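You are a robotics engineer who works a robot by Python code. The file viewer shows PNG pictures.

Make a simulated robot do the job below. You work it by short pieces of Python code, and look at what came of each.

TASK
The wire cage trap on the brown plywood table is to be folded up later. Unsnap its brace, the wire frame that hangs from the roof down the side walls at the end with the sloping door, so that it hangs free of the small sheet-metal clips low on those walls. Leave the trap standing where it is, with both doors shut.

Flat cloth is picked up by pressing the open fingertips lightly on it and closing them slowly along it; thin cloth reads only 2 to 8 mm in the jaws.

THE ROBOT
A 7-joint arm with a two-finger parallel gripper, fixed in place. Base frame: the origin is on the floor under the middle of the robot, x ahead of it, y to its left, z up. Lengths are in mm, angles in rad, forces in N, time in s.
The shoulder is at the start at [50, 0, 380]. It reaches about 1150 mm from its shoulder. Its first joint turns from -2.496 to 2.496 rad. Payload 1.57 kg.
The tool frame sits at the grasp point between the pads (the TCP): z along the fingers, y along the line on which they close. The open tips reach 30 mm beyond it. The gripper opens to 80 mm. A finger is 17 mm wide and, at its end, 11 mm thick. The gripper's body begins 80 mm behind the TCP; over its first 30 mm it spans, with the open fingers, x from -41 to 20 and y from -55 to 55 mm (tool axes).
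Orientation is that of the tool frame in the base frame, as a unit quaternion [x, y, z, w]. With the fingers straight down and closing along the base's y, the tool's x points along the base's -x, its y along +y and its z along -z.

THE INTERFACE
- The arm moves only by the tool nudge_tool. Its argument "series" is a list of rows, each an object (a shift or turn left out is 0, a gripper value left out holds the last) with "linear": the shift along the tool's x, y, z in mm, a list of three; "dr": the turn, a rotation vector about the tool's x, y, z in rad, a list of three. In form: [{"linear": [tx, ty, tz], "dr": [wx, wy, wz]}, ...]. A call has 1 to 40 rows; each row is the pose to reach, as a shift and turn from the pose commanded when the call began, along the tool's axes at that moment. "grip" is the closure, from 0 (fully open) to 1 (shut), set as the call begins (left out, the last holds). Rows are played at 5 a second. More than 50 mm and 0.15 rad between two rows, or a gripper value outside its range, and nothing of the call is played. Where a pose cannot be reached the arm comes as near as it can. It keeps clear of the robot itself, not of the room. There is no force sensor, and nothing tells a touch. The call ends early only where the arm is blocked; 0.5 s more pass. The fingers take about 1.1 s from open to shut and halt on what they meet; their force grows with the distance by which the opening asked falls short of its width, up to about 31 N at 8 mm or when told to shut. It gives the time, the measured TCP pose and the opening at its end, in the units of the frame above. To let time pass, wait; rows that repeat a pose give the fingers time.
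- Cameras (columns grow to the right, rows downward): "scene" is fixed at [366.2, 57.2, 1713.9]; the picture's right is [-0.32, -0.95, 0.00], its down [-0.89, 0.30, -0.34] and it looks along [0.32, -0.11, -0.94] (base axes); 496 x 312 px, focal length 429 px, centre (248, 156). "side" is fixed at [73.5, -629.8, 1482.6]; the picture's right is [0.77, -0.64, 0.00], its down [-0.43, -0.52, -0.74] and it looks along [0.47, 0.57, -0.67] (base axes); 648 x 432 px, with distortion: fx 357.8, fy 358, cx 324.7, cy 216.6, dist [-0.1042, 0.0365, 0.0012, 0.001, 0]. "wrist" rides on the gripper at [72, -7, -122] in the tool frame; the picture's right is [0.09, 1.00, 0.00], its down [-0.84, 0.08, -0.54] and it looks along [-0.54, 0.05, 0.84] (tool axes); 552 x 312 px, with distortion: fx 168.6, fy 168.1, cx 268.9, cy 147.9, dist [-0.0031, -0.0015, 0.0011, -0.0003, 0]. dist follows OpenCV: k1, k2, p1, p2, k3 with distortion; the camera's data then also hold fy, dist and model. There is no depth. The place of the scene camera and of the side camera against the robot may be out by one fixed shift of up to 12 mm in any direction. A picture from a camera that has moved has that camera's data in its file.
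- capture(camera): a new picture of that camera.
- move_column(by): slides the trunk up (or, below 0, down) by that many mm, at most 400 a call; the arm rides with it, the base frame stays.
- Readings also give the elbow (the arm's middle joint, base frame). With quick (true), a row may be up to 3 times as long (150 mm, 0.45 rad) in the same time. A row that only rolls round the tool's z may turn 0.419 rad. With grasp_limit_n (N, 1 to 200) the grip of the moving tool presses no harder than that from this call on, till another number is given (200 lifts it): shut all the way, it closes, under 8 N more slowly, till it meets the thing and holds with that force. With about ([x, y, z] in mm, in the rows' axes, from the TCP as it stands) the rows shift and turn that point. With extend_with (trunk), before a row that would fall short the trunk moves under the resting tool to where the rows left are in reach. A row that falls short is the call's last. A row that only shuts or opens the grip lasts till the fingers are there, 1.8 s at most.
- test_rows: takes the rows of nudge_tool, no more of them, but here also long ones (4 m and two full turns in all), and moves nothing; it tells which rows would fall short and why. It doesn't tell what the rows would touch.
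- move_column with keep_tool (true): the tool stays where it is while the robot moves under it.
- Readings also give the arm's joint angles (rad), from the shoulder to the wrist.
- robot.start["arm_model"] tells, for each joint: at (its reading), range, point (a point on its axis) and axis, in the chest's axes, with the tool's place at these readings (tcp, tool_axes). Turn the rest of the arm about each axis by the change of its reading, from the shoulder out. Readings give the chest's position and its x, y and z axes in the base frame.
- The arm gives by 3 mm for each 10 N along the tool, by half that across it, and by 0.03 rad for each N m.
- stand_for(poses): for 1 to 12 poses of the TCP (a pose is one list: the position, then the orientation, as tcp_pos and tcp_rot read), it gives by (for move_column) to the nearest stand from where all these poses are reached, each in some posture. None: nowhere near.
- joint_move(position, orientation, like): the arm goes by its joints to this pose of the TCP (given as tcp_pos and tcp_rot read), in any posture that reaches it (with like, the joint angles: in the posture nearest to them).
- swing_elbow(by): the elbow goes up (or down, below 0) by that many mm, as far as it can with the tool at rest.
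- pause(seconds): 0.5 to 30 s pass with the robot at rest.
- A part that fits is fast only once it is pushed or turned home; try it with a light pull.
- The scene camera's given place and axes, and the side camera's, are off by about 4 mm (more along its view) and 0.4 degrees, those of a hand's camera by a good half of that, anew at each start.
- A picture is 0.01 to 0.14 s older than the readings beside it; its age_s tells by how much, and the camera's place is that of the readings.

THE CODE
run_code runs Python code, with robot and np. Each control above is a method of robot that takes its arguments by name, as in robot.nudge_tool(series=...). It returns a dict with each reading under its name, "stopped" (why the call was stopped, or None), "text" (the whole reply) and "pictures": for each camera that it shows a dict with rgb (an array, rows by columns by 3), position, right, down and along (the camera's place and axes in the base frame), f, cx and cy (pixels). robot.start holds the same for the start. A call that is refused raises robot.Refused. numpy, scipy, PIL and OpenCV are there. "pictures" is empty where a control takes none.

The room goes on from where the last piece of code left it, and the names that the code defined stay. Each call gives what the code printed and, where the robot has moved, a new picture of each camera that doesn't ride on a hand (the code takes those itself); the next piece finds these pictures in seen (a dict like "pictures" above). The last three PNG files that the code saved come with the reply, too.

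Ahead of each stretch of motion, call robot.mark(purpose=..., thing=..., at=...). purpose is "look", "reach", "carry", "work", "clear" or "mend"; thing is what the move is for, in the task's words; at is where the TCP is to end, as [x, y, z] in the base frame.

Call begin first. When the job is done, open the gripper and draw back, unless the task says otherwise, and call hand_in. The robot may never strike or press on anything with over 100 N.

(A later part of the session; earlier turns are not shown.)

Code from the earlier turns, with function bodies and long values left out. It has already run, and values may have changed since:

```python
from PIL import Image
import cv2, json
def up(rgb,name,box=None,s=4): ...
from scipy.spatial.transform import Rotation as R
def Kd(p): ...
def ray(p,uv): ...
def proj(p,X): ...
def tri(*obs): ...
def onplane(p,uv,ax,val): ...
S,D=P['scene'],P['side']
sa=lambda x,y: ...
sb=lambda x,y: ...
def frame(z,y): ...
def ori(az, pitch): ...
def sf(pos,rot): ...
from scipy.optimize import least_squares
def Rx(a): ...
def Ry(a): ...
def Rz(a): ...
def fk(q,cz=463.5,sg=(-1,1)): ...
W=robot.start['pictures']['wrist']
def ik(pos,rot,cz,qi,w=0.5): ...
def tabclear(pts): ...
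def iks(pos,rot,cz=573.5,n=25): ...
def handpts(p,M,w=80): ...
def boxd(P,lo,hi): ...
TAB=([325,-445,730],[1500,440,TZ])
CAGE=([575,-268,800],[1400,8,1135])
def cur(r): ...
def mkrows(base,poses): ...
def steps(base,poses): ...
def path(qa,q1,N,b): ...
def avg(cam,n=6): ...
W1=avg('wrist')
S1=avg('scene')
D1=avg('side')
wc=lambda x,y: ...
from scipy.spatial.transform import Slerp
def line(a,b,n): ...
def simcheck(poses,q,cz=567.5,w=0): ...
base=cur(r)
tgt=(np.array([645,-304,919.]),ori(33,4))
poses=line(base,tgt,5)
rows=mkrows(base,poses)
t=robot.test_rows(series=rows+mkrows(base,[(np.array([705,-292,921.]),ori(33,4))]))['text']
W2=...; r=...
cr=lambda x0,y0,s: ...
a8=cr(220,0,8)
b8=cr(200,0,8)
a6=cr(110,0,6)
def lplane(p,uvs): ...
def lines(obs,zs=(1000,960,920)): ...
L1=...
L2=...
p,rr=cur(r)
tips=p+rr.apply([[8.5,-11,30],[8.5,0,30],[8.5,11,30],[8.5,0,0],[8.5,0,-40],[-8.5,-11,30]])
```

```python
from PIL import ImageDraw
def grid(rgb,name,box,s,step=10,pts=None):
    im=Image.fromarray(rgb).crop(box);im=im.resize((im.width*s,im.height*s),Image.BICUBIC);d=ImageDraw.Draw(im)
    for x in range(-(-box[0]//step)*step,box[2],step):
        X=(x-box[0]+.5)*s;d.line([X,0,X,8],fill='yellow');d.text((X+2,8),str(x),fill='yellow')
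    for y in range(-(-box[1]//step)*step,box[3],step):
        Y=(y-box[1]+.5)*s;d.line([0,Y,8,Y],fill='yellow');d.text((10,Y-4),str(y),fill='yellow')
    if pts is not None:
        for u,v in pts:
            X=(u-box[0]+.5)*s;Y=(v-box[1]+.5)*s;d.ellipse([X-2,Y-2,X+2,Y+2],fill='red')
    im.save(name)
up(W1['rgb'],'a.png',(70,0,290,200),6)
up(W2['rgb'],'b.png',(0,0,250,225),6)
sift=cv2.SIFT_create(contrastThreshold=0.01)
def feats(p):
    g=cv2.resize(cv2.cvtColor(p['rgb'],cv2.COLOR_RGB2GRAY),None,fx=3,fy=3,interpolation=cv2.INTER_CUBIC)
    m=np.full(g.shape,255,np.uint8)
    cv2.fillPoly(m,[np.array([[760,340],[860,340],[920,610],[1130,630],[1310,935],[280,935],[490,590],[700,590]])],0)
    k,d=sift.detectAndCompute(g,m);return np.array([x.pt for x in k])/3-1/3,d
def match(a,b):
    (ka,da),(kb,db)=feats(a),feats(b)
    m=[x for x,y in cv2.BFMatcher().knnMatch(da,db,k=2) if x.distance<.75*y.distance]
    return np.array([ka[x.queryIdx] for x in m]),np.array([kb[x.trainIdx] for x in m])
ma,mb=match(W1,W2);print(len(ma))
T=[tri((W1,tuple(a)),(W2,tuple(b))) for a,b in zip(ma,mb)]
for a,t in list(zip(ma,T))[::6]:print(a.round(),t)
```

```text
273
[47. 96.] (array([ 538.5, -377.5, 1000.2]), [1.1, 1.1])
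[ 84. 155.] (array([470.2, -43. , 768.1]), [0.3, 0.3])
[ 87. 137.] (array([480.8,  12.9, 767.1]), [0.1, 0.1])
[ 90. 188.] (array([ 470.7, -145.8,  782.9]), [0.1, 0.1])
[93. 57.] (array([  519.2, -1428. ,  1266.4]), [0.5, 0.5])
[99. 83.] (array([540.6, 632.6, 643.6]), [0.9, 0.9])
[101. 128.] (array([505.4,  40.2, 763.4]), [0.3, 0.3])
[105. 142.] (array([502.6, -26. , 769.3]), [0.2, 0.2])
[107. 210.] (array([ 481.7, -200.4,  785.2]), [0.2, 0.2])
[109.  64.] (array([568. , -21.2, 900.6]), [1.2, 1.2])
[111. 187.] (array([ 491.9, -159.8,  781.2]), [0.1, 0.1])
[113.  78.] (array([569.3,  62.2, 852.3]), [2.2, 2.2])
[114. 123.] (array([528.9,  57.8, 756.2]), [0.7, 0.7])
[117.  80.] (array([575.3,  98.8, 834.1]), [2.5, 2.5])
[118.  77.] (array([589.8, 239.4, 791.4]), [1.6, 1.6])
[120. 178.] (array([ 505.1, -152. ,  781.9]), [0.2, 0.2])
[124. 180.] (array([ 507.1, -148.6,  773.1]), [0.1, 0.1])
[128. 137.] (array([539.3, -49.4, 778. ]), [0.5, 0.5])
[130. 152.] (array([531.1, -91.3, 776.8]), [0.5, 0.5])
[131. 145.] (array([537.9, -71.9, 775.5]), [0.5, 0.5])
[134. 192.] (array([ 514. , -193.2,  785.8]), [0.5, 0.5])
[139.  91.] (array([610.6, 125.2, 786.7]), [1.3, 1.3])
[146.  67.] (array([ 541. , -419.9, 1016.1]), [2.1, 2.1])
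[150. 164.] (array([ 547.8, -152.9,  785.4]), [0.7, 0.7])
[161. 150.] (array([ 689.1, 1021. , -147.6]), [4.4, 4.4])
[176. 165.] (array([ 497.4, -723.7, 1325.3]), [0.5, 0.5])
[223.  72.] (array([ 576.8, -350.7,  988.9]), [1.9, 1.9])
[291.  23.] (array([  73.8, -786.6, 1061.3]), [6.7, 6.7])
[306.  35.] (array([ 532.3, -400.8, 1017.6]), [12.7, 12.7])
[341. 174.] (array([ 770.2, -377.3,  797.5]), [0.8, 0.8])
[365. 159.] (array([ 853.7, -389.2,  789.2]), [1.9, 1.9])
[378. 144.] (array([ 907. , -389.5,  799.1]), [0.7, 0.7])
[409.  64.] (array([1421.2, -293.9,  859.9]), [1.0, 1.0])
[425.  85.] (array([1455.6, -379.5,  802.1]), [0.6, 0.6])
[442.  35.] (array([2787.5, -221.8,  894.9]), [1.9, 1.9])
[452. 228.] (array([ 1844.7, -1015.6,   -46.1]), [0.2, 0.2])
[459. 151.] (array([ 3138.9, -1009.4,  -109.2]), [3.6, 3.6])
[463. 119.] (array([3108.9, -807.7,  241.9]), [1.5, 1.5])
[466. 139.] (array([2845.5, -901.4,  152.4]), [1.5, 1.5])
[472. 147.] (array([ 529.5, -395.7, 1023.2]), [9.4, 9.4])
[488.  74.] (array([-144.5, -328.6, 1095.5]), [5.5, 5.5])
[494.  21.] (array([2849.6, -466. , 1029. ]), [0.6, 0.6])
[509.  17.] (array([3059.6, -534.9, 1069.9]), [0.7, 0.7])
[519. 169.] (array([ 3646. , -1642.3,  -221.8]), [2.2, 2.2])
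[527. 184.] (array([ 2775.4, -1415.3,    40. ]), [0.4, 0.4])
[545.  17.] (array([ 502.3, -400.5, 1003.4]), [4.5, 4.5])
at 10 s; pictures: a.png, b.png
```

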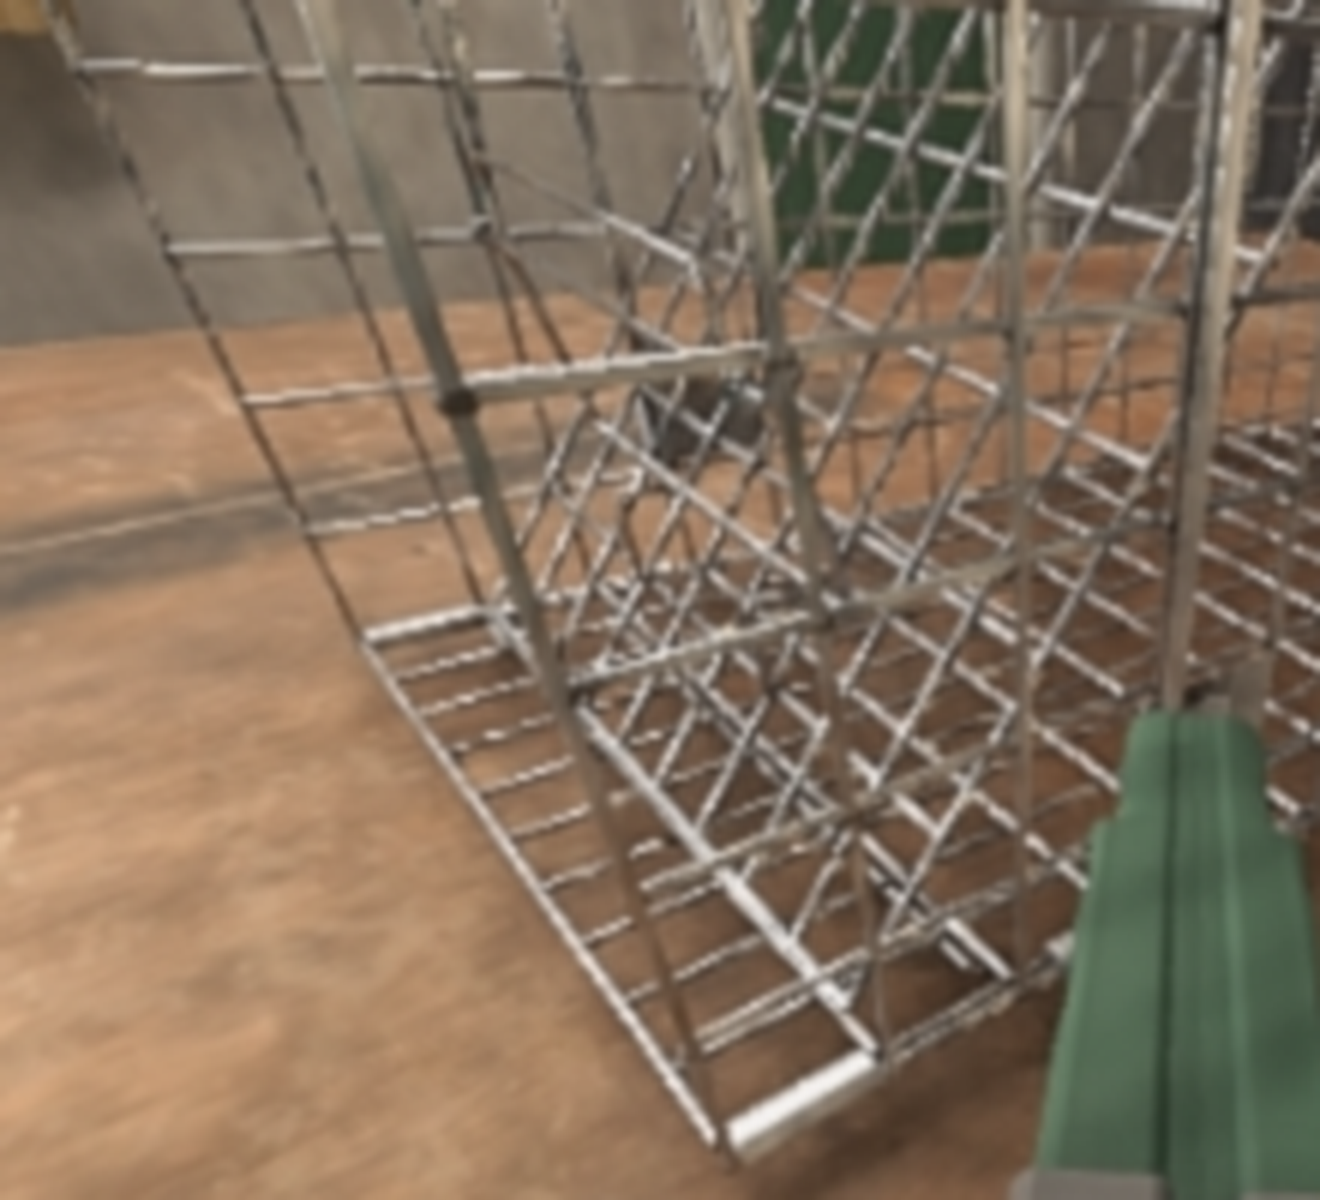

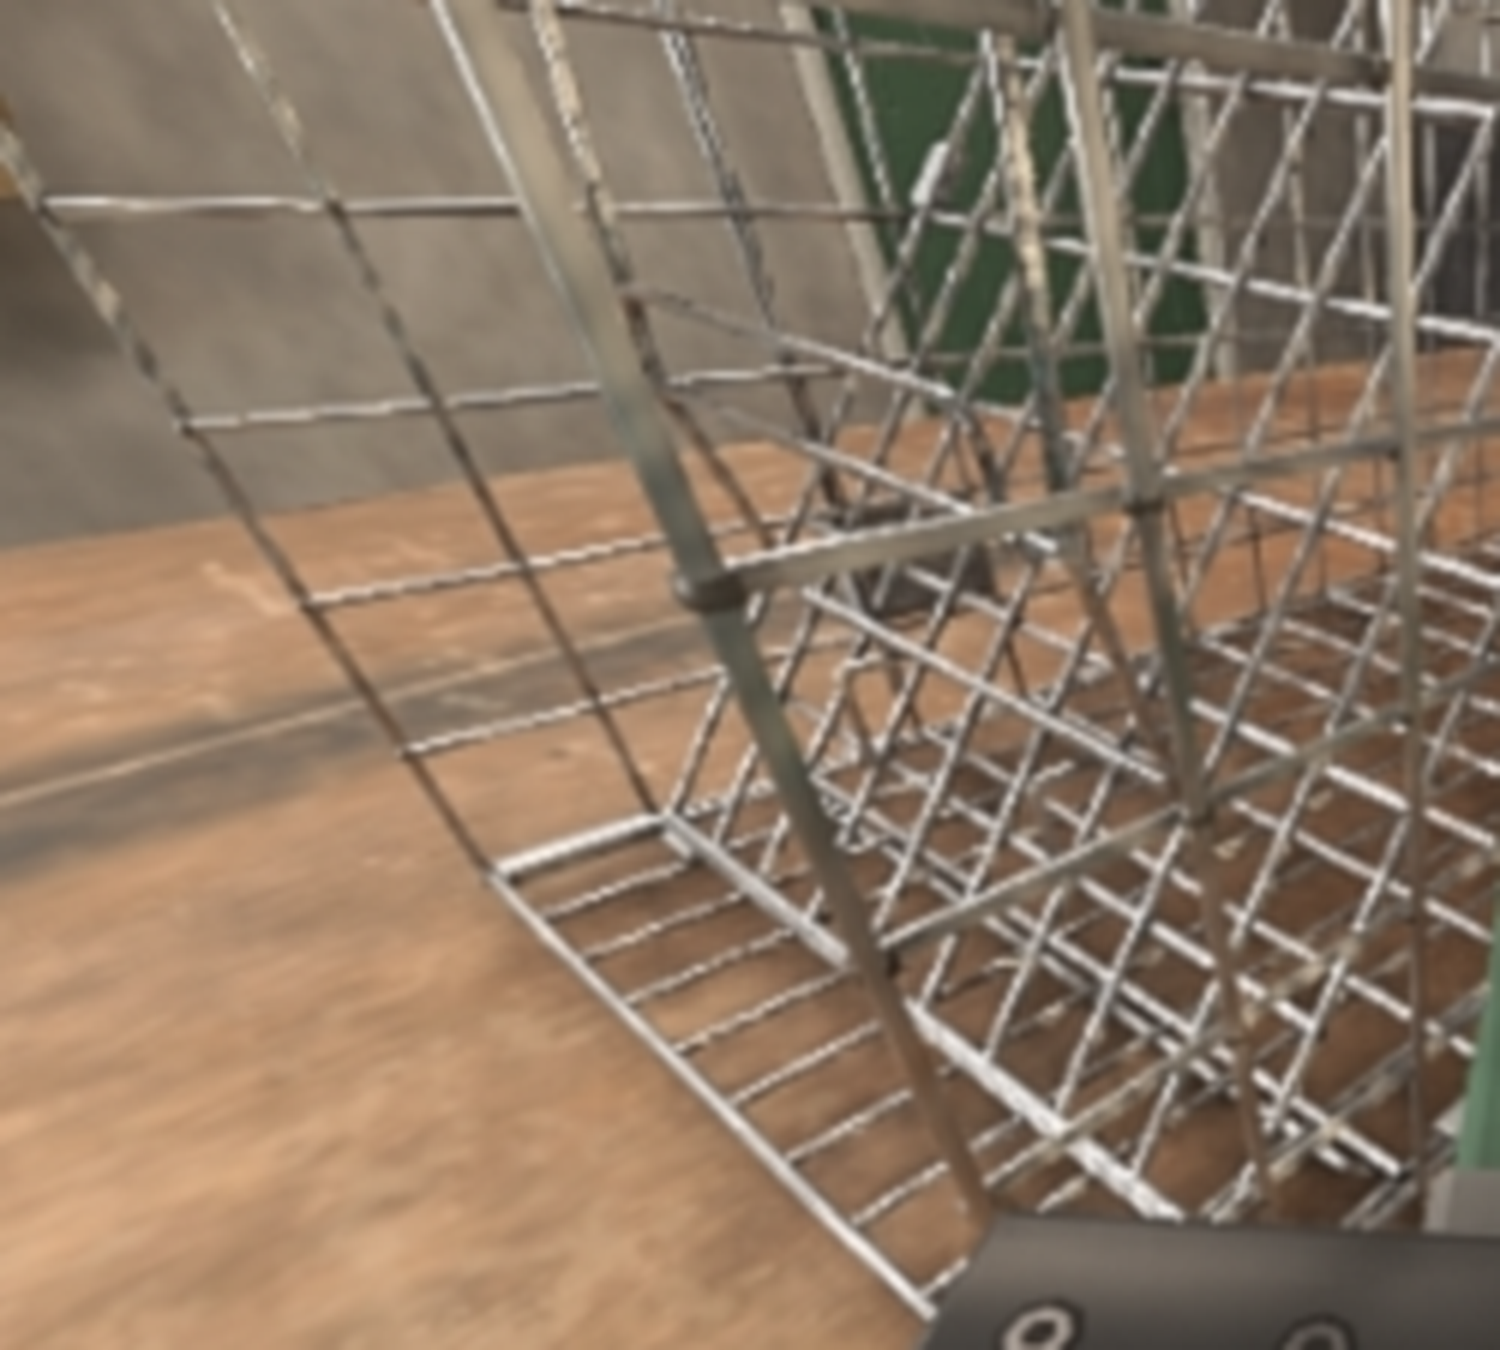

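```python
c1=cr(70,0,6);c2=cr(0,0,6);c9=cr(310,75,9)
O={'W1':{('L',0,0):(362,638),('L',0,1):(303,532),('L',0,2):(243,402),('L',0,3):(167,251),('L',0,4):(75,68),('L',1,4):(275,70),('L',1,3):(340,243),('L',1,2):(395,388),('L',1,1):(443,508),('L',3,4):(578,80),
('R',0,0):(722,1147),('R',0,3):(562,695),('R',0,4):(458,402),('R',1,4):(780,360),('R',1,3):(828,615),('R',2,4):(1017,328),('R',2,3):(1021,560),('R',3,4):(1192,308),('R',3,3):(1172,525),('R',0,2):(632,893),('R',1,2):(850,812),('R',3,5):(1216,20)},
'W2':{('L',0,0):(490,877),('L',0,1):(402,754),('L',0,2):(303,605),('L',0,3):(184,428),('L',0,4):(42,206),('L',1,4):(333,208),('L',1,3):(436,403),('L',1,2):(522,565),('L',1,1):(597,700),('L',1,0):(660,818),('L',3,4):(738,210),
('R',0,4):(708,590),('R',1,4):(1142,495),('R',2,4):(1405,446),('R',0,3):(878,958),('R',1,3):(1193,810),('R',2,3):(1412,715),('R',2,5):(1400,72),('R',0,2):(975,1195)}}
O['W1']={k:c1(*v) for k,v in O['W1'].items()};O['W2']={k:c2(*v) for k,v in O['W2'].items()}
O['W1'].update({('R',4,4):a8(578,385),('R',4,3):a8(537,640),('R',4,5):a8(637,42)})
O['W2'].update({k:b8(*v) for k,v in {('R',3,5):(528,140),('R',3,4):(500,555),('R',3,3):(478,860),('R',4,4):(661,515),('R',4,3):(629,770),('R',4,5):(703,172)}.items()})
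O['S']={('L',0,0):sa(460,1005),('R',0,0):sa(1035,820),('L',0,8):sa(440,742),('R',0,8):sa(1268,485),('L',2,8):sa(360,521),('L',4,8):sa(292,310),('L',5,8):sa(255,215),('L',6,8):sa(222,122)}
O['D']={('L',0,0):sb(100,803),('R',0,0):sb(432,1062),('L',0,8):c9(78,210),('R',0,8):sb(520,515),('L',0,7):c9(76,350),('L',0,6):c9(78,487),('L',0,5):c9(78,607),('L',0,2):c9(80,940),('L',0,1):c9(80,1040),('L',1,8):c9(188,172),('L',2,8):c9(290,137),('L',4,8):c9(495,75),('L',5,8):c9(587,45),('L',6,8):c9(675,20)}
CAM={'W1':W1,'W2':W2,'S':S,'D':D}
def adj(p,d):
    q=dict(p);Rm=R.from_rotvec(d[3:6]).as_matrix()
    q['position']=np.array(p['position'])+d[:3]
    for k in('right','down','along'):q[k]=Rm@np.array(p[k])
    return q
def cpt(c,k):
    x0,y0,z0,yaw,dx,dz,Wd,sh=c
    s,i,j=k;v=np.array([i*dx,(Wd if s=='L' else 0)+sh*j*dz,j*dz])
    return np.array([x0,y0,z0])+Rz(yaw)@v
def epi(pa,pb,ua,ub):
    def rays(p,U):
        K,d=Kd(p);x=cv2.undistortPoints(U.reshape(-1,1,2).astype(float),K,d)[:,0]
        v=np.c_[x,np.ones(len(x))]@np.array([p['right'],p['down'],p['along']]);return v/np.linalg.norm(v,axis=1)[:,None]
    va,vb=rays(pa,ua),rays(pb,ub);t=pb['position']-pa['position'];t/=np.linalg.norm(t)
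    n=np.cross(t,va);n2=np.cross(t,vb)
    return np.sum(n*vb,1)/np.sqrt(np.sum(n*n,1)+np.sum(n2*n2,1))*168
good=np.array([t[1][0]<2.5 and t[0][0]>460 and (t[0][2]<830 or t[0][0]>1300) and (a[0]<135 and a[1]>100 or a[0]>330) for a,t in zip(ma,T)])
print(good.sum())
def BA(O,CAM,c0=None,useepi=True):
    names=list(CAM)
    def f(x):
        c=x[:8];res=[c[7]/0.01];cams={}
        for i,n in enumerate(names):
            d=x[8+6*i:14+6*i];cams[n]=p=adj(CAM[n],d)
            res+=list(d[:3]/(1.5 if n[0]=='W' else 9))+list(d[3:]/(0.006 if n[0]=='W' else 0.007))
            ks=list(O[n]);X=np.array([cpt(c,k) for k in ks]);dist=np.linalg.norm(X-p['position'],axis=1)
            sig=np.sqrt(.4**2+(0.6*p['f']/dist)**2)
            res+=list(((proj(p,X)-np.array([O[n][k] for k in ks]))/sig[:,None]).ravel())
        if useepi:res+=list(epi(cams['W1'],cams['W2'],ma[good],mb[good])/.3)
        f.cams=cams
        return np.array(res)
    x0=np.r_[[571,-264,812,0,38.1,38.1,264,0],np.zeros(6*len(names))]
    s=least_squares(f,x0,loss='soft_l1',x_scale=np.r_[[1,1,1,.005,.1,.1,1,.005],np.tile([1,1,1,.005,.005,.005],len(names))]);f(s.x)
    print('cage',s.x[:8].round(3))
    for i,n in enumerate(names):
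        ks=list(O[n]);e=proj(f.cams[n],np.array([cpt(s.x[:8],k) for k in ks]))-np.array([O[n][k] for k in ks])
        print(n,s.x[8+6*i:11+6*i].round(1),s.x[11+6*i:14+6*i].round(4),'rms',np.sqrt((e**2).mean()).round(2),[(k,v.round(1).tolist()) for k,v in zip(ks,e) if np.abs(v).max()>1.3])
    return s.x[:8],f.cams
cg,C=BA(O,CAM)
for k in L1: print(k,lines([(C['W1'],[a8(*u) for u in L1[k]]),(C['W2'],[b8(*u) for u in L2[k]])]))
print(cpt(cg,('R',3,3)),cpt(cg,('L',3,3)))
```

```text
160
cage [ 5.72162e+02 -2.63106e+02  8.10909e+02  1.00000e-03  3.88480e+01
  3.88020e+01  2.67650e+02 -5.00000e-03]
W1 [ 0.4 -0.   1.1] [-0.0036 -0.0113 -0.0041] rms 0.58 [(('R', 0, 0), [1.6, 1.7])]
W2 [-0.1  0.2 -0.6] [-0.0044 -0.0111 -0.0027] rms 0.58 [(('L', 3, 4), [1.8, -0.1]), (('R', 4, 3), [-0.8, 1.8])]
S [-17.5  -2.5  -3.8] [ 0.0068 -0.009   0.0041] rms 0.27 []
D [ -3.3  -5.1 -13.4] [ 0.0079 -0.0022  0.001 ] rms 0.44 []
v2 [[647.6, -266.8, 1000], [649.4, -264.8, 960], [651.2, -262.9, 920]]
leg [[686.1, -270.6, 1000], [689.3, -267.9, 960], [692.6, -265.1, 920]]
v3 [[684.9, -266.8, 1000], [685.9, -265.9, 960], [687.0, -265.1, 920]]
v4 [[728.7, -263.2, 1000], [728.8, -263.4, 960], [729.0, -263.7, 920]]
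[ 688.7071995  -263.59042091  927.31406243] [688.41265477   4.05936934 927.31406243]
at 10 s; pictures: none, as the robot has not moved
```

```python
print('clip lip top',[onplane(C['W1'],a8(480,872),1,y) for y in(-270,-274,-278)],onplane(C['W1'],a8(400,925),1,-271))
def shift(d,n=None,**kw):
    global r
    base=cur(r);d=np.array(d,float)
    n=n or max(1,int(np.ceil(np.linalg.norm(d)/6)))
    r=robot.nudge_tool(series=mkrows(base,line(base,(base[0]+d,base[1]),n)),**kw)
    print('asked',(base[0]+d).round(1),'got',r['tcp_pos'],r['tcp_rot'],r['stopped'],r['joint angles'])
p,rr=cur(r)
d=rr.apply([0,0,23.]);d[2]=2
robot.mark(purpose='reach',thing='right leg of the brace',at=[float(v) for v in (p+d).round()])
shift(d,3)
W3=avg('wrist');up(W3['rgb'],'a.png',None,3);up(W3['rgb'],'b.png',(200,0,330,160),8)
```

```text
clip lip top [array([ 716. , -270. ,  890.4]), array([ 711., -274.,  894.]), array([ 705.9, -278. ,  897.5])] [ 695.2 -271.   887.3]
asked [ 665.2 -290.8  921.1] got [663.3, -294.0, 921.8] [0.701, 0.208, 0.654, -0.197] None [0.51, 0.194, 0.281, 0.241, 1.047, 0.466, 1.539]
at 11 s; pictures: scene, side, a.png, b.png
```

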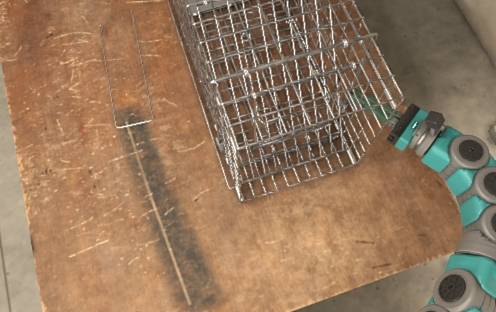

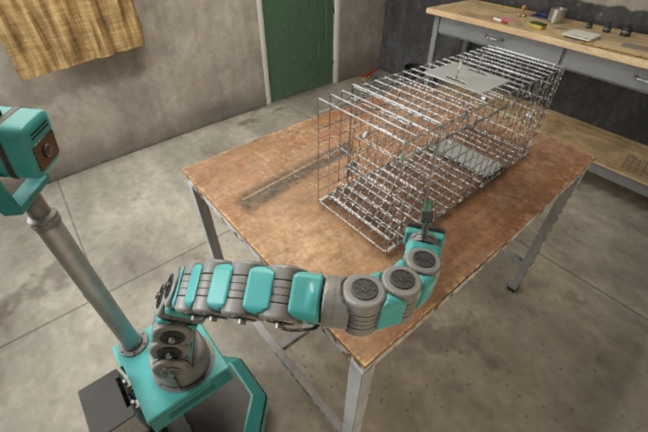

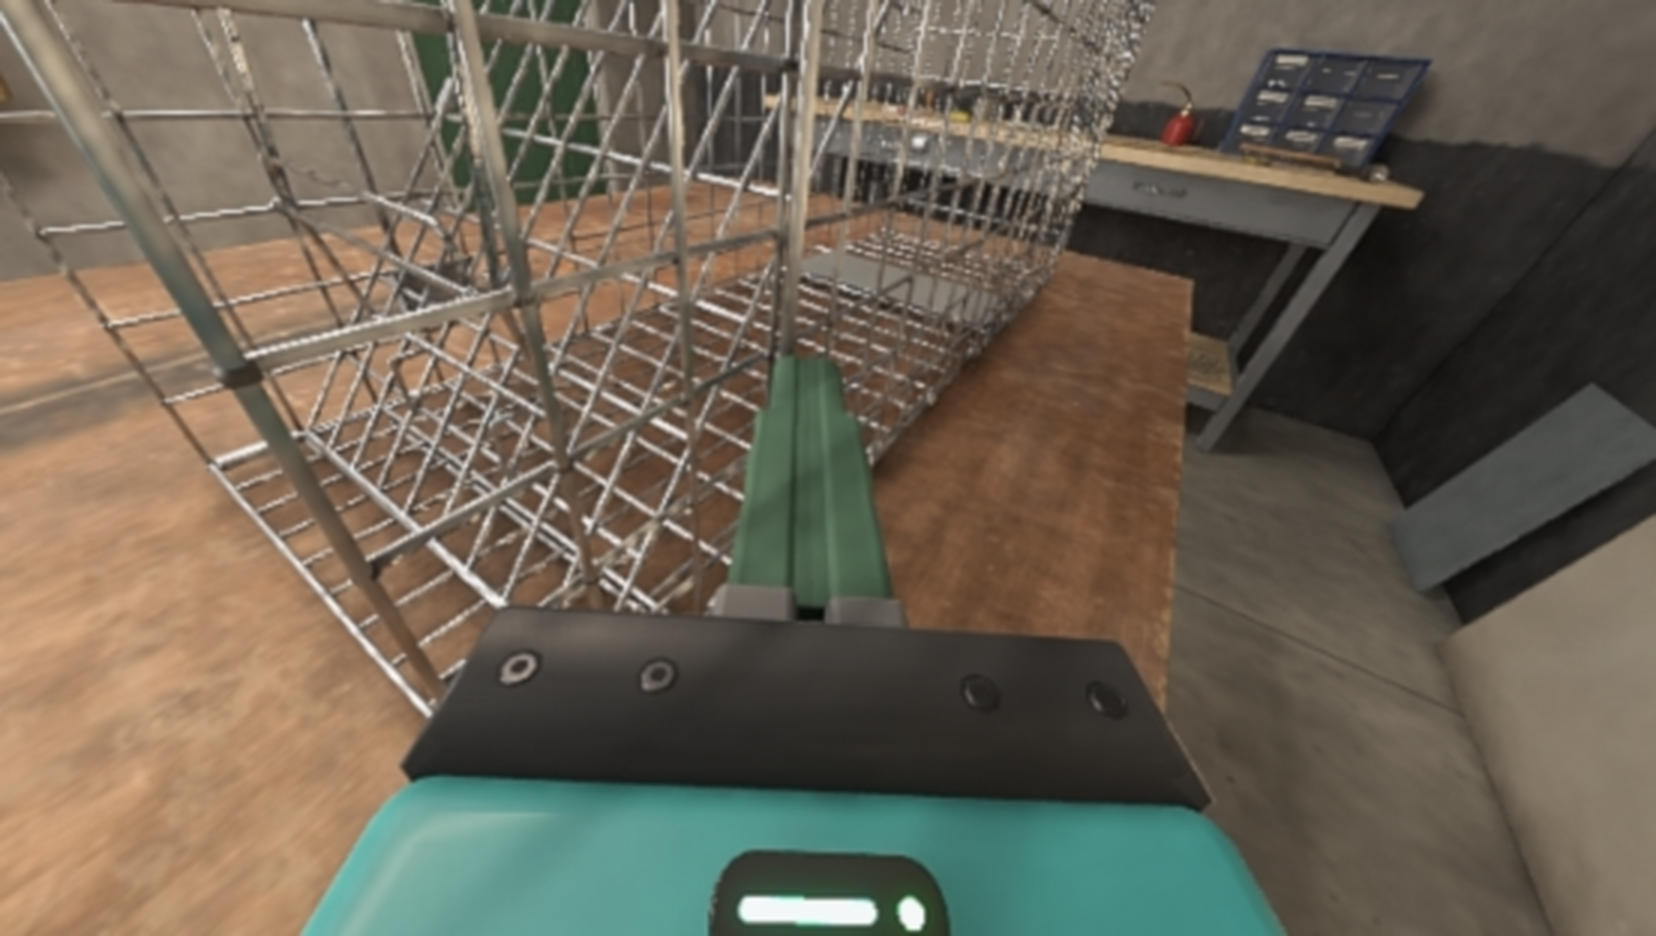

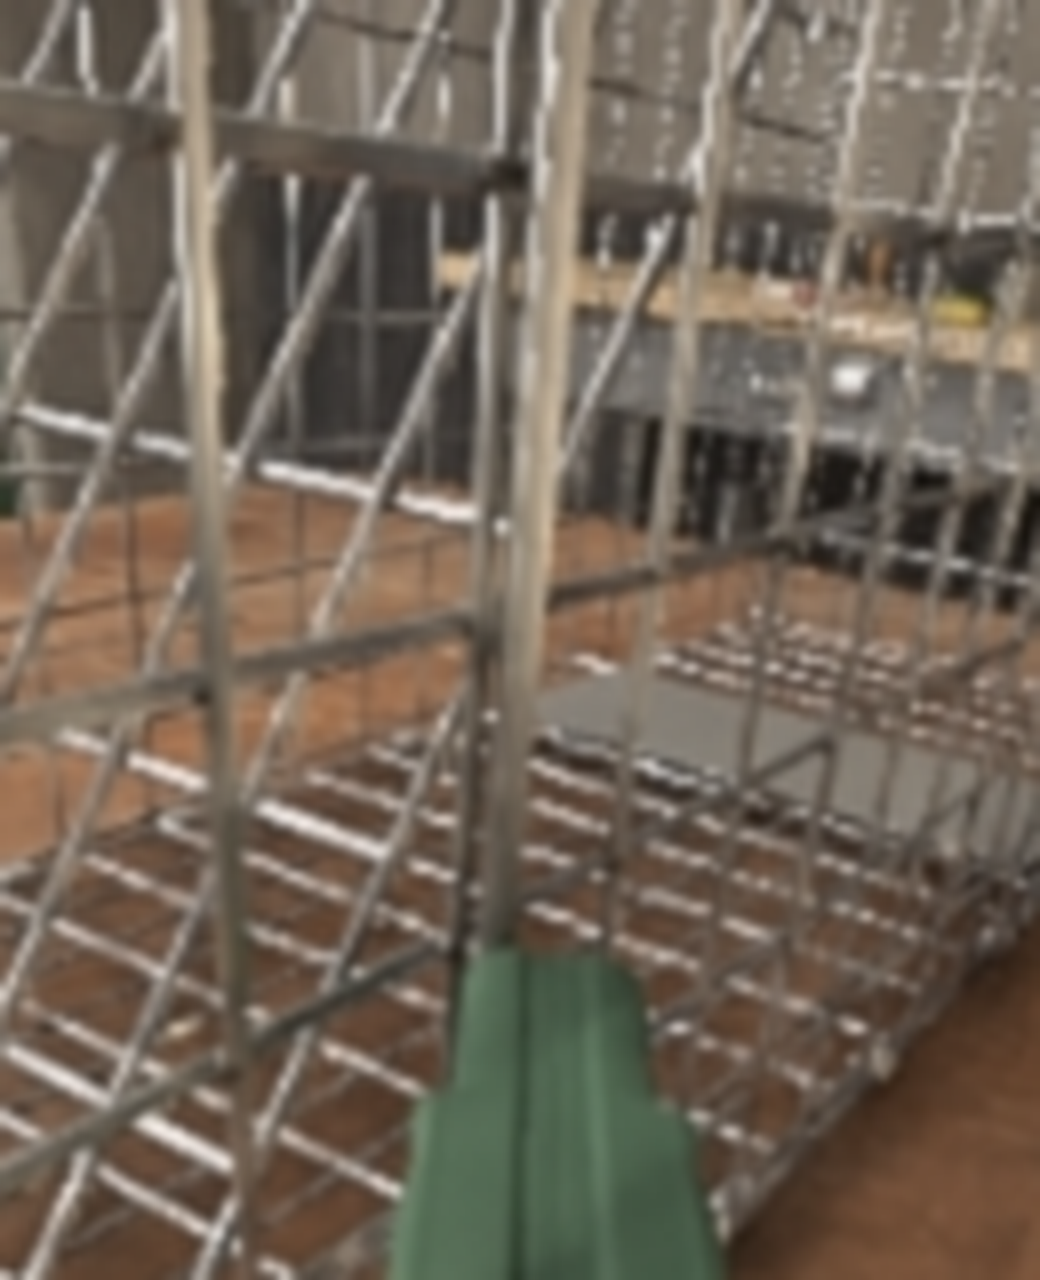

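```python
O['W3']={k:wc(*v) for k,v in {('R',0,4):(240,374),('R',1,4):(521,299),('R',0,3):(372,568),('R',1,3):(565,464),('L',0,0):(212,466),('L',0,1):(163,402),('L',0,2):(105,325),('L',0,3):(40,233),('L',1,0):(303,431)}.items()}
O['W3'].update({k:b8(*v) for k,v in {('R',2,5):(193,130),('R',3,5):(512,172),('R',2,4):(215,688),('R',3,4):(483,625),('R',4,4):(657,572),('R',2,3):(235,1063),('R',3,3):(457,942),('R',4,3):(618,858),('R',4,5):(707,205)}.items()})
CAM['W3']=W3
def toolfrom(cam,Wref=None):
    Mc=np.array([cam['right'],cam['down'],cam['along']]).T
    Mt=Mc@np.linalg.inv(MCT);return cam['position']-Mt@PCT,Mt
p0_,r0_=cur(robot.start)
MCT=r0_.inv().as_matrix()@np.array([W['right'],W['down'],W['along']]).T;PCT=np.array([72.,-7,-122])
for ue in(True,False):
    cg,C=BA(O,CAM,useepi=ue)
    for n in('W2','W3'):
        pt,Mt=toolfrom(C[n]);print(n,'tcp',pt.round(1),'corner',(pt+Mt@[8.5,-11,30]).round(1),'v3',cpt(cg,('R',3,3)).round(1))
print(W3['position'],W2['position'],r0_.inv().apply(W['position']-p0_))
```

```text
cage [ 5.72199e+02 -2.63255e+02  8.11471e+02  2.00000e-03  3.87860e+01
  3.87720e+01  2.67551e+02 -6.00000e-03]
W1 [ 0.6 -0.1  1.5] [-0.0034 -0.0114 -0.0033] rms 0.58 [(('R', 0, 0), [1.6, 1.7])]
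W2 [ 0.1  0.1 -0.3] [-0.0043 -0.0112 -0.0019] rms 0.58 [(('L', 3, 4), [1.8, -0.0]), (('R', 4, 3), [-0.8, 1.9])]
S [-17.5  -3.2  -3.9] [ 0.007  -0.0089  0.0049] rms 0.28 []
D [ -2.6  -5.2 -13.5] [ 0.008  -0.0022  0.0016] rms 0.45 []
W3 [-0.3  0.2 -0.5] [-0.0066 -0.0095 -0.0024] rms 0.61 [(('R', 1, 4), [1.9, -0.4]), (('R', 0, 3), [-2.0, 1.4])]
W2 tcp [ 647.3 -305.1  921. ] corner [ 666.9 -279.2  927.6] v3 [ 688.6 -263.7  927.8]
W3 tcp [ 665.1 -295.   924.4] corner [ 684.6 -269.1  930.9] v3 [ 688.6 -263.7  927.8]
cage [ 5.72184e+02 -2.63284e+02  8.11447e+02  2.00000e-03  3.87800e+01
  3.87790e+01  2.67563e+02 -6.00000e-03]
W1 [ 0.6 -0.1  1.5] [-0.0032 -0.01   -0.0034] rms 0.58 [(('R', 0, 0), [1.8, 1.7])]
W2 [ 0.   0.1 -0.3] [-0.0044 -0.0121 -0.0019] rms 0.58 [(('L', 3, 4), [1.8, 0.0]), (('R', 4, 3), [-0.8, 2.0])]
S [-17.5  -3.2  -3.9] [ 0.0069 -0.0089  0.0049] rms 0.28 []
D [ -2.7  -5.2 -13.4] [ 0.0079 -0.0022  0.0016] rms 0.45 []
W3 [-0.3  0.2 -0.5] [-0.0066 -0.0095 -0.0024] rms 0.6 [(('R', 1, 4), [1.9, -0.4]), (('R', 0, 3), [-2.0, 1.4])]
W2 tcp [ 647.4 -305.1  921.1] corner [ 666.9 -279.2  927.6] v3 [ 688.5 -263.7  927.8]
W3 tcp [ 665.1 -295.   924.4] corner [ 684.5 -269.1  930.9] v3 [ 688.5 -263.7  927.8]
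[ 563.1 -353.  1004.4] [ 545.  -362.9 1000.8] [  71.1          -8.05578364 -122.11635578]
at 11 s; pictures: none, as the robot has not moved
```

```python
def moves(ds,**kw):
    global r
    base=cur(r)
    r=robot.nudge_tool(series=mkrows(base,[(base[0]+np.array(d,float),base[1]) for d in ds]),**kw)
    print('asked',(base[0]+ds[-1]).round(1),'got',r['tcp_pos'],r['tcp_rot'],r['stopped'],r['joint angles'])
robot.mark(purpose='work',thing='right leg of the brace',at=[677,-293,922])
moves([(2.3,1.4,0),(5.5,1.5,0),(9,1.5,0),(13,1.5,0)])
W4=avg('wrist');up(W4['rgb'],'a.png',None,3);up(W4['rgb'],'b.png',(200,0,330,160),8)
print(toolfrom(W3)[0],toolfrom(W4)[0])
S4=avg('scene');D4=avg('side')
up(np.hstack([S1['rgb'][60:220,180:300],S4['rgb'][60:220,180:300]]),'c.png',None,6)
```

```text
asked [ 676.3 -292.5  921.8] got [678.4, -291.2, 922.8] [0.701, 0.21, 0.653, -0.198] None [0.492, 0.202, 0.274, 0.23, 1.063, 0.464, 1.555]
[ 664.46689136 -294.42711675  924.33499853] [ 679.02691628 -291.01725437  923.55938295]
at 12 s; pictures: scene, side, a.png, b.png, c.png
```

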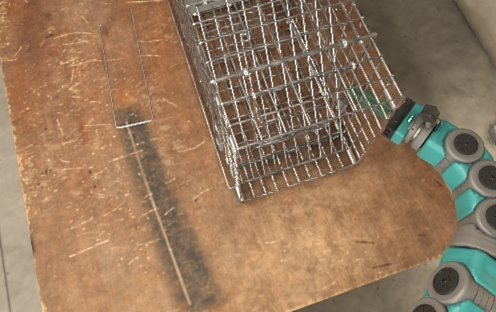

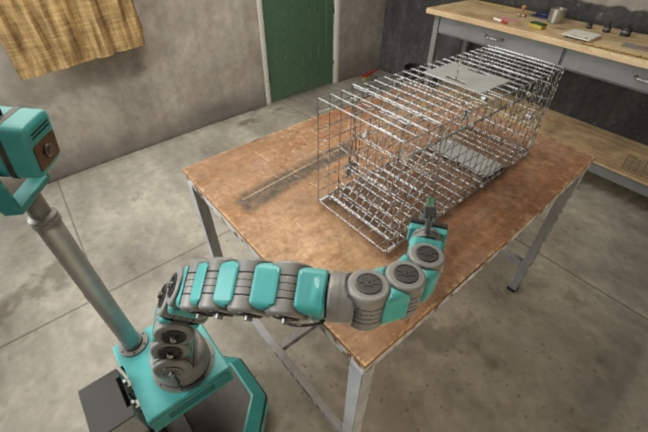

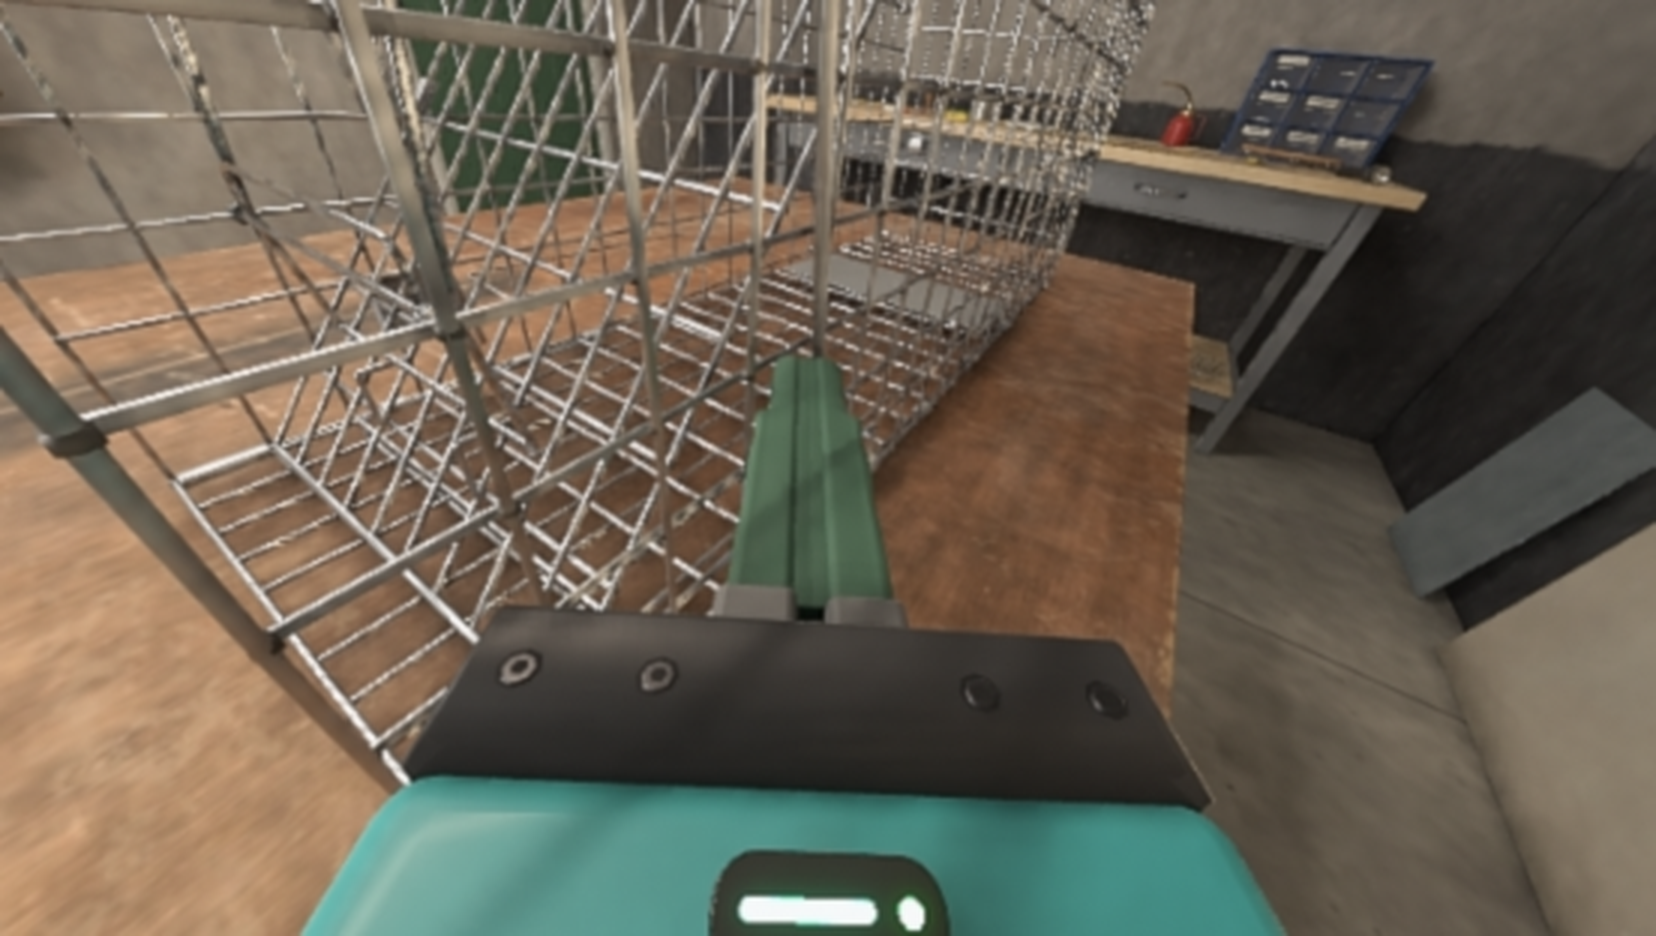

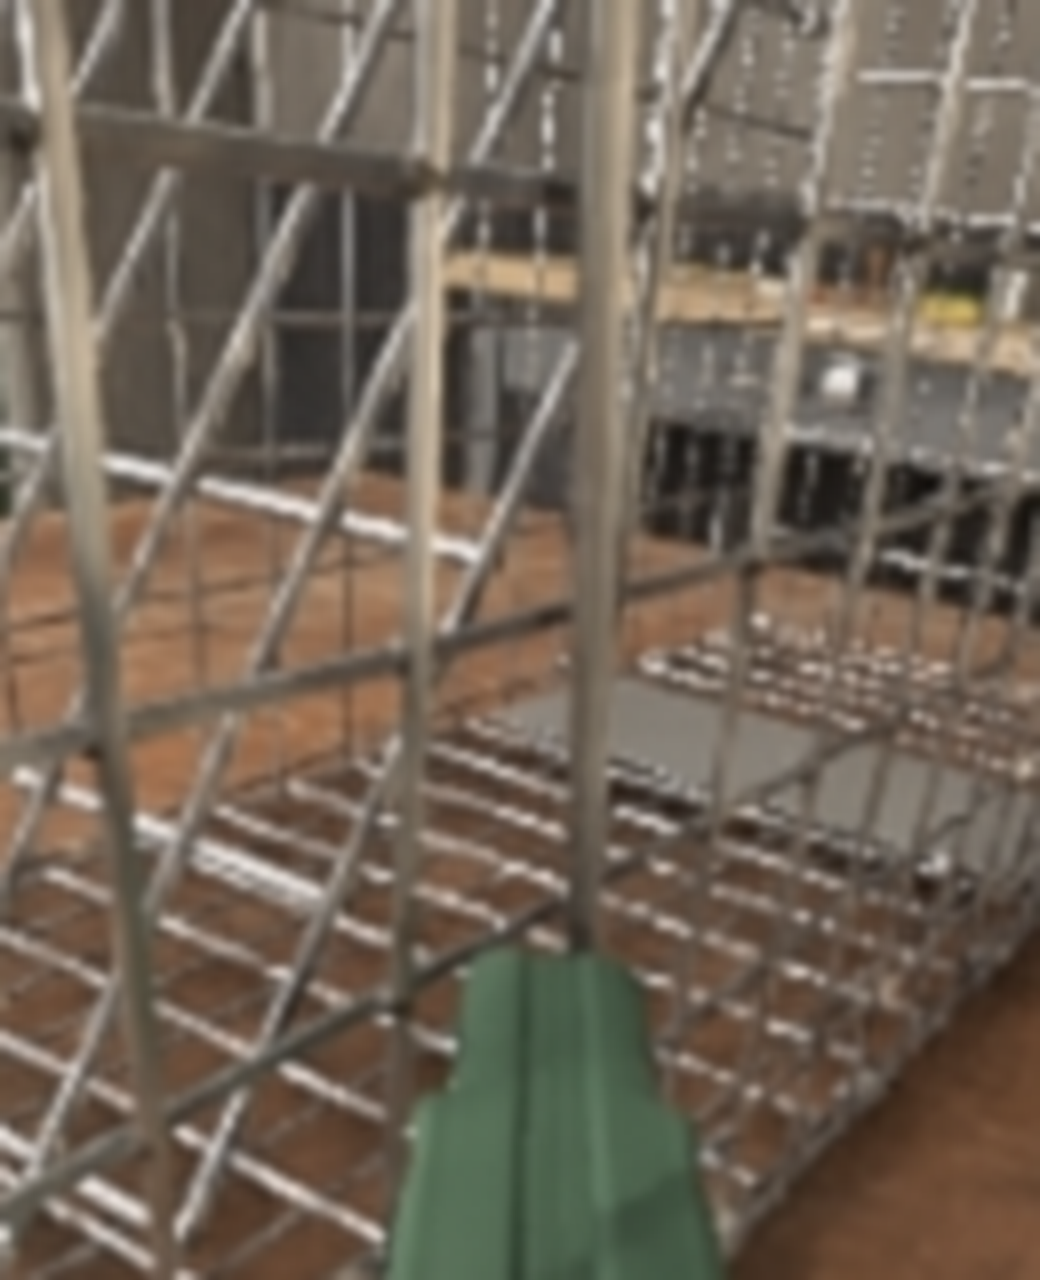

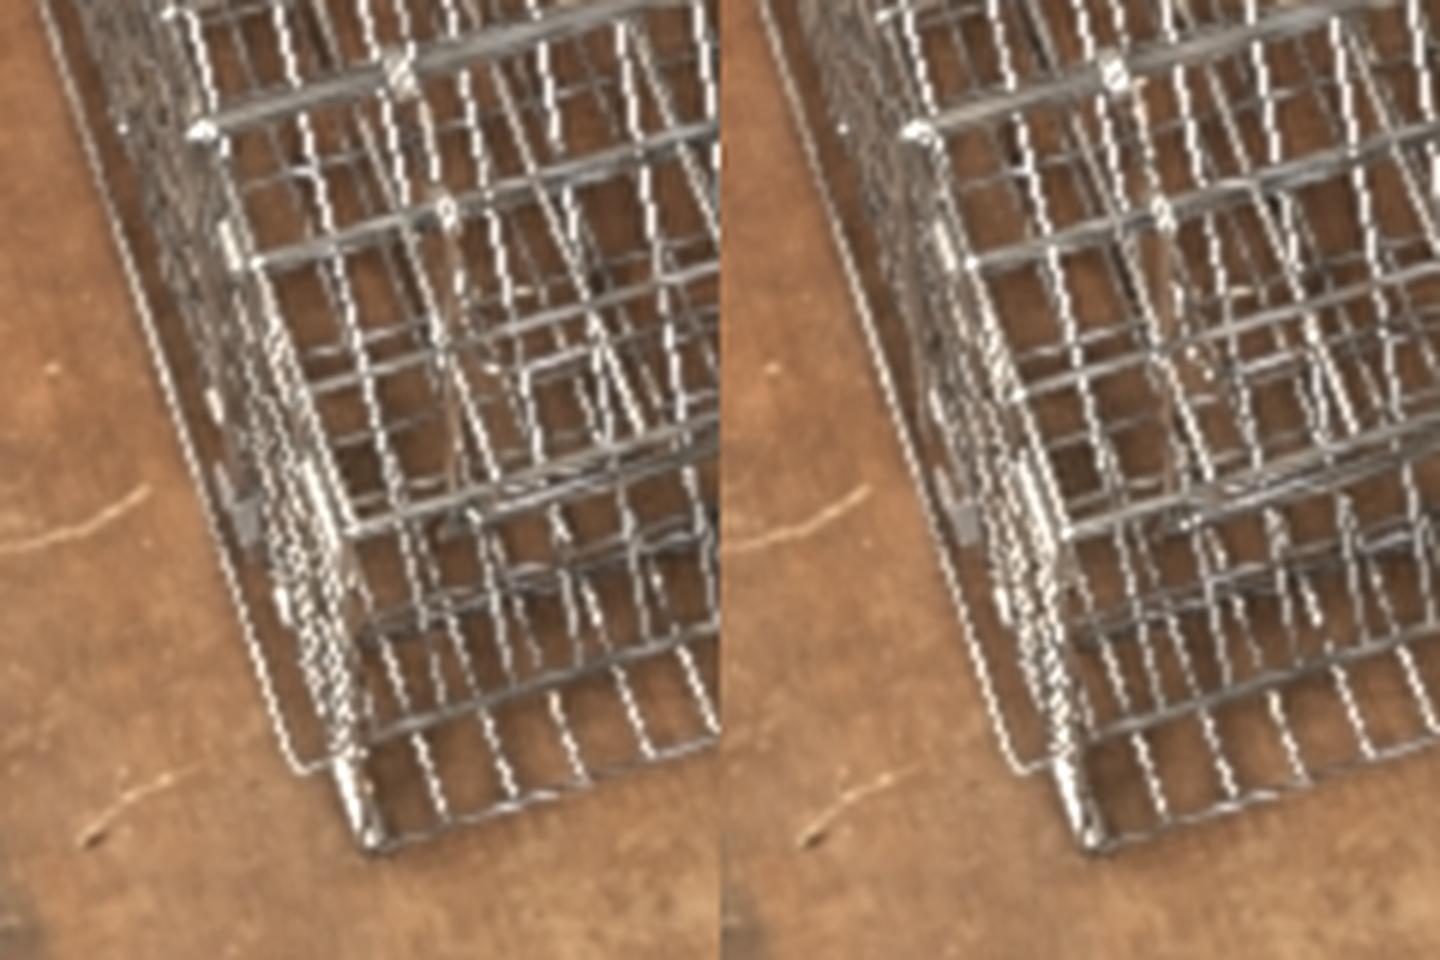

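```python
def pair(a,b,box,s,name):
    x0,y0,x1,y1=box
    up(np.hstack([a['rgb'][y0:y1,x0:x1],b['rgb'][y0:y1,x0:x1]]),name,None,s)
pair(D1,D4,(325,75,385,200),11,'a.png')
pair(S1,S4,(200,70,245,165),14,'b.png')
up(W4['rgb'],'c.png',(70,0,200,160),9)
O4={k:wc(*v) for k,v in {('R',0,4):(72,440),('R',1,4):(448,326),('R',0,3):(268,643),('R',1,3):(511,507),('L',0,0):(176,484),('L',0,2):(58,340),('L',1,0):(274,444)}.items()}
for n,uvs in [('leg',[(612,100),(597,600),(582,900)]),('v3',[(432,180),(420,655),(400,1003)]),('v4',[(660,205),(612,600)])]:
    print(n,[onplane(W4,b8(*u),1,-266.5 if n=='leg' else -262.5) for u in uvs])
```

```text
leg [array([ 710.4, -266.5, 1010.7]), array([ 716.6, -266.5,  966.8]), array([ 720.6, -266.5,  928.7])]
v3 [array([ 689.5, -262.5, 1003.5]), array([ 689.7, -262.5,  964.6]), array([ 687.8, -262.5,  925.3])]
v4 [array([ 728. , -262.5, 1003.4]), array([ 726.9, -262.5,  964.5])]
at 12 s; pictures: a.png, b.png, c.png
```

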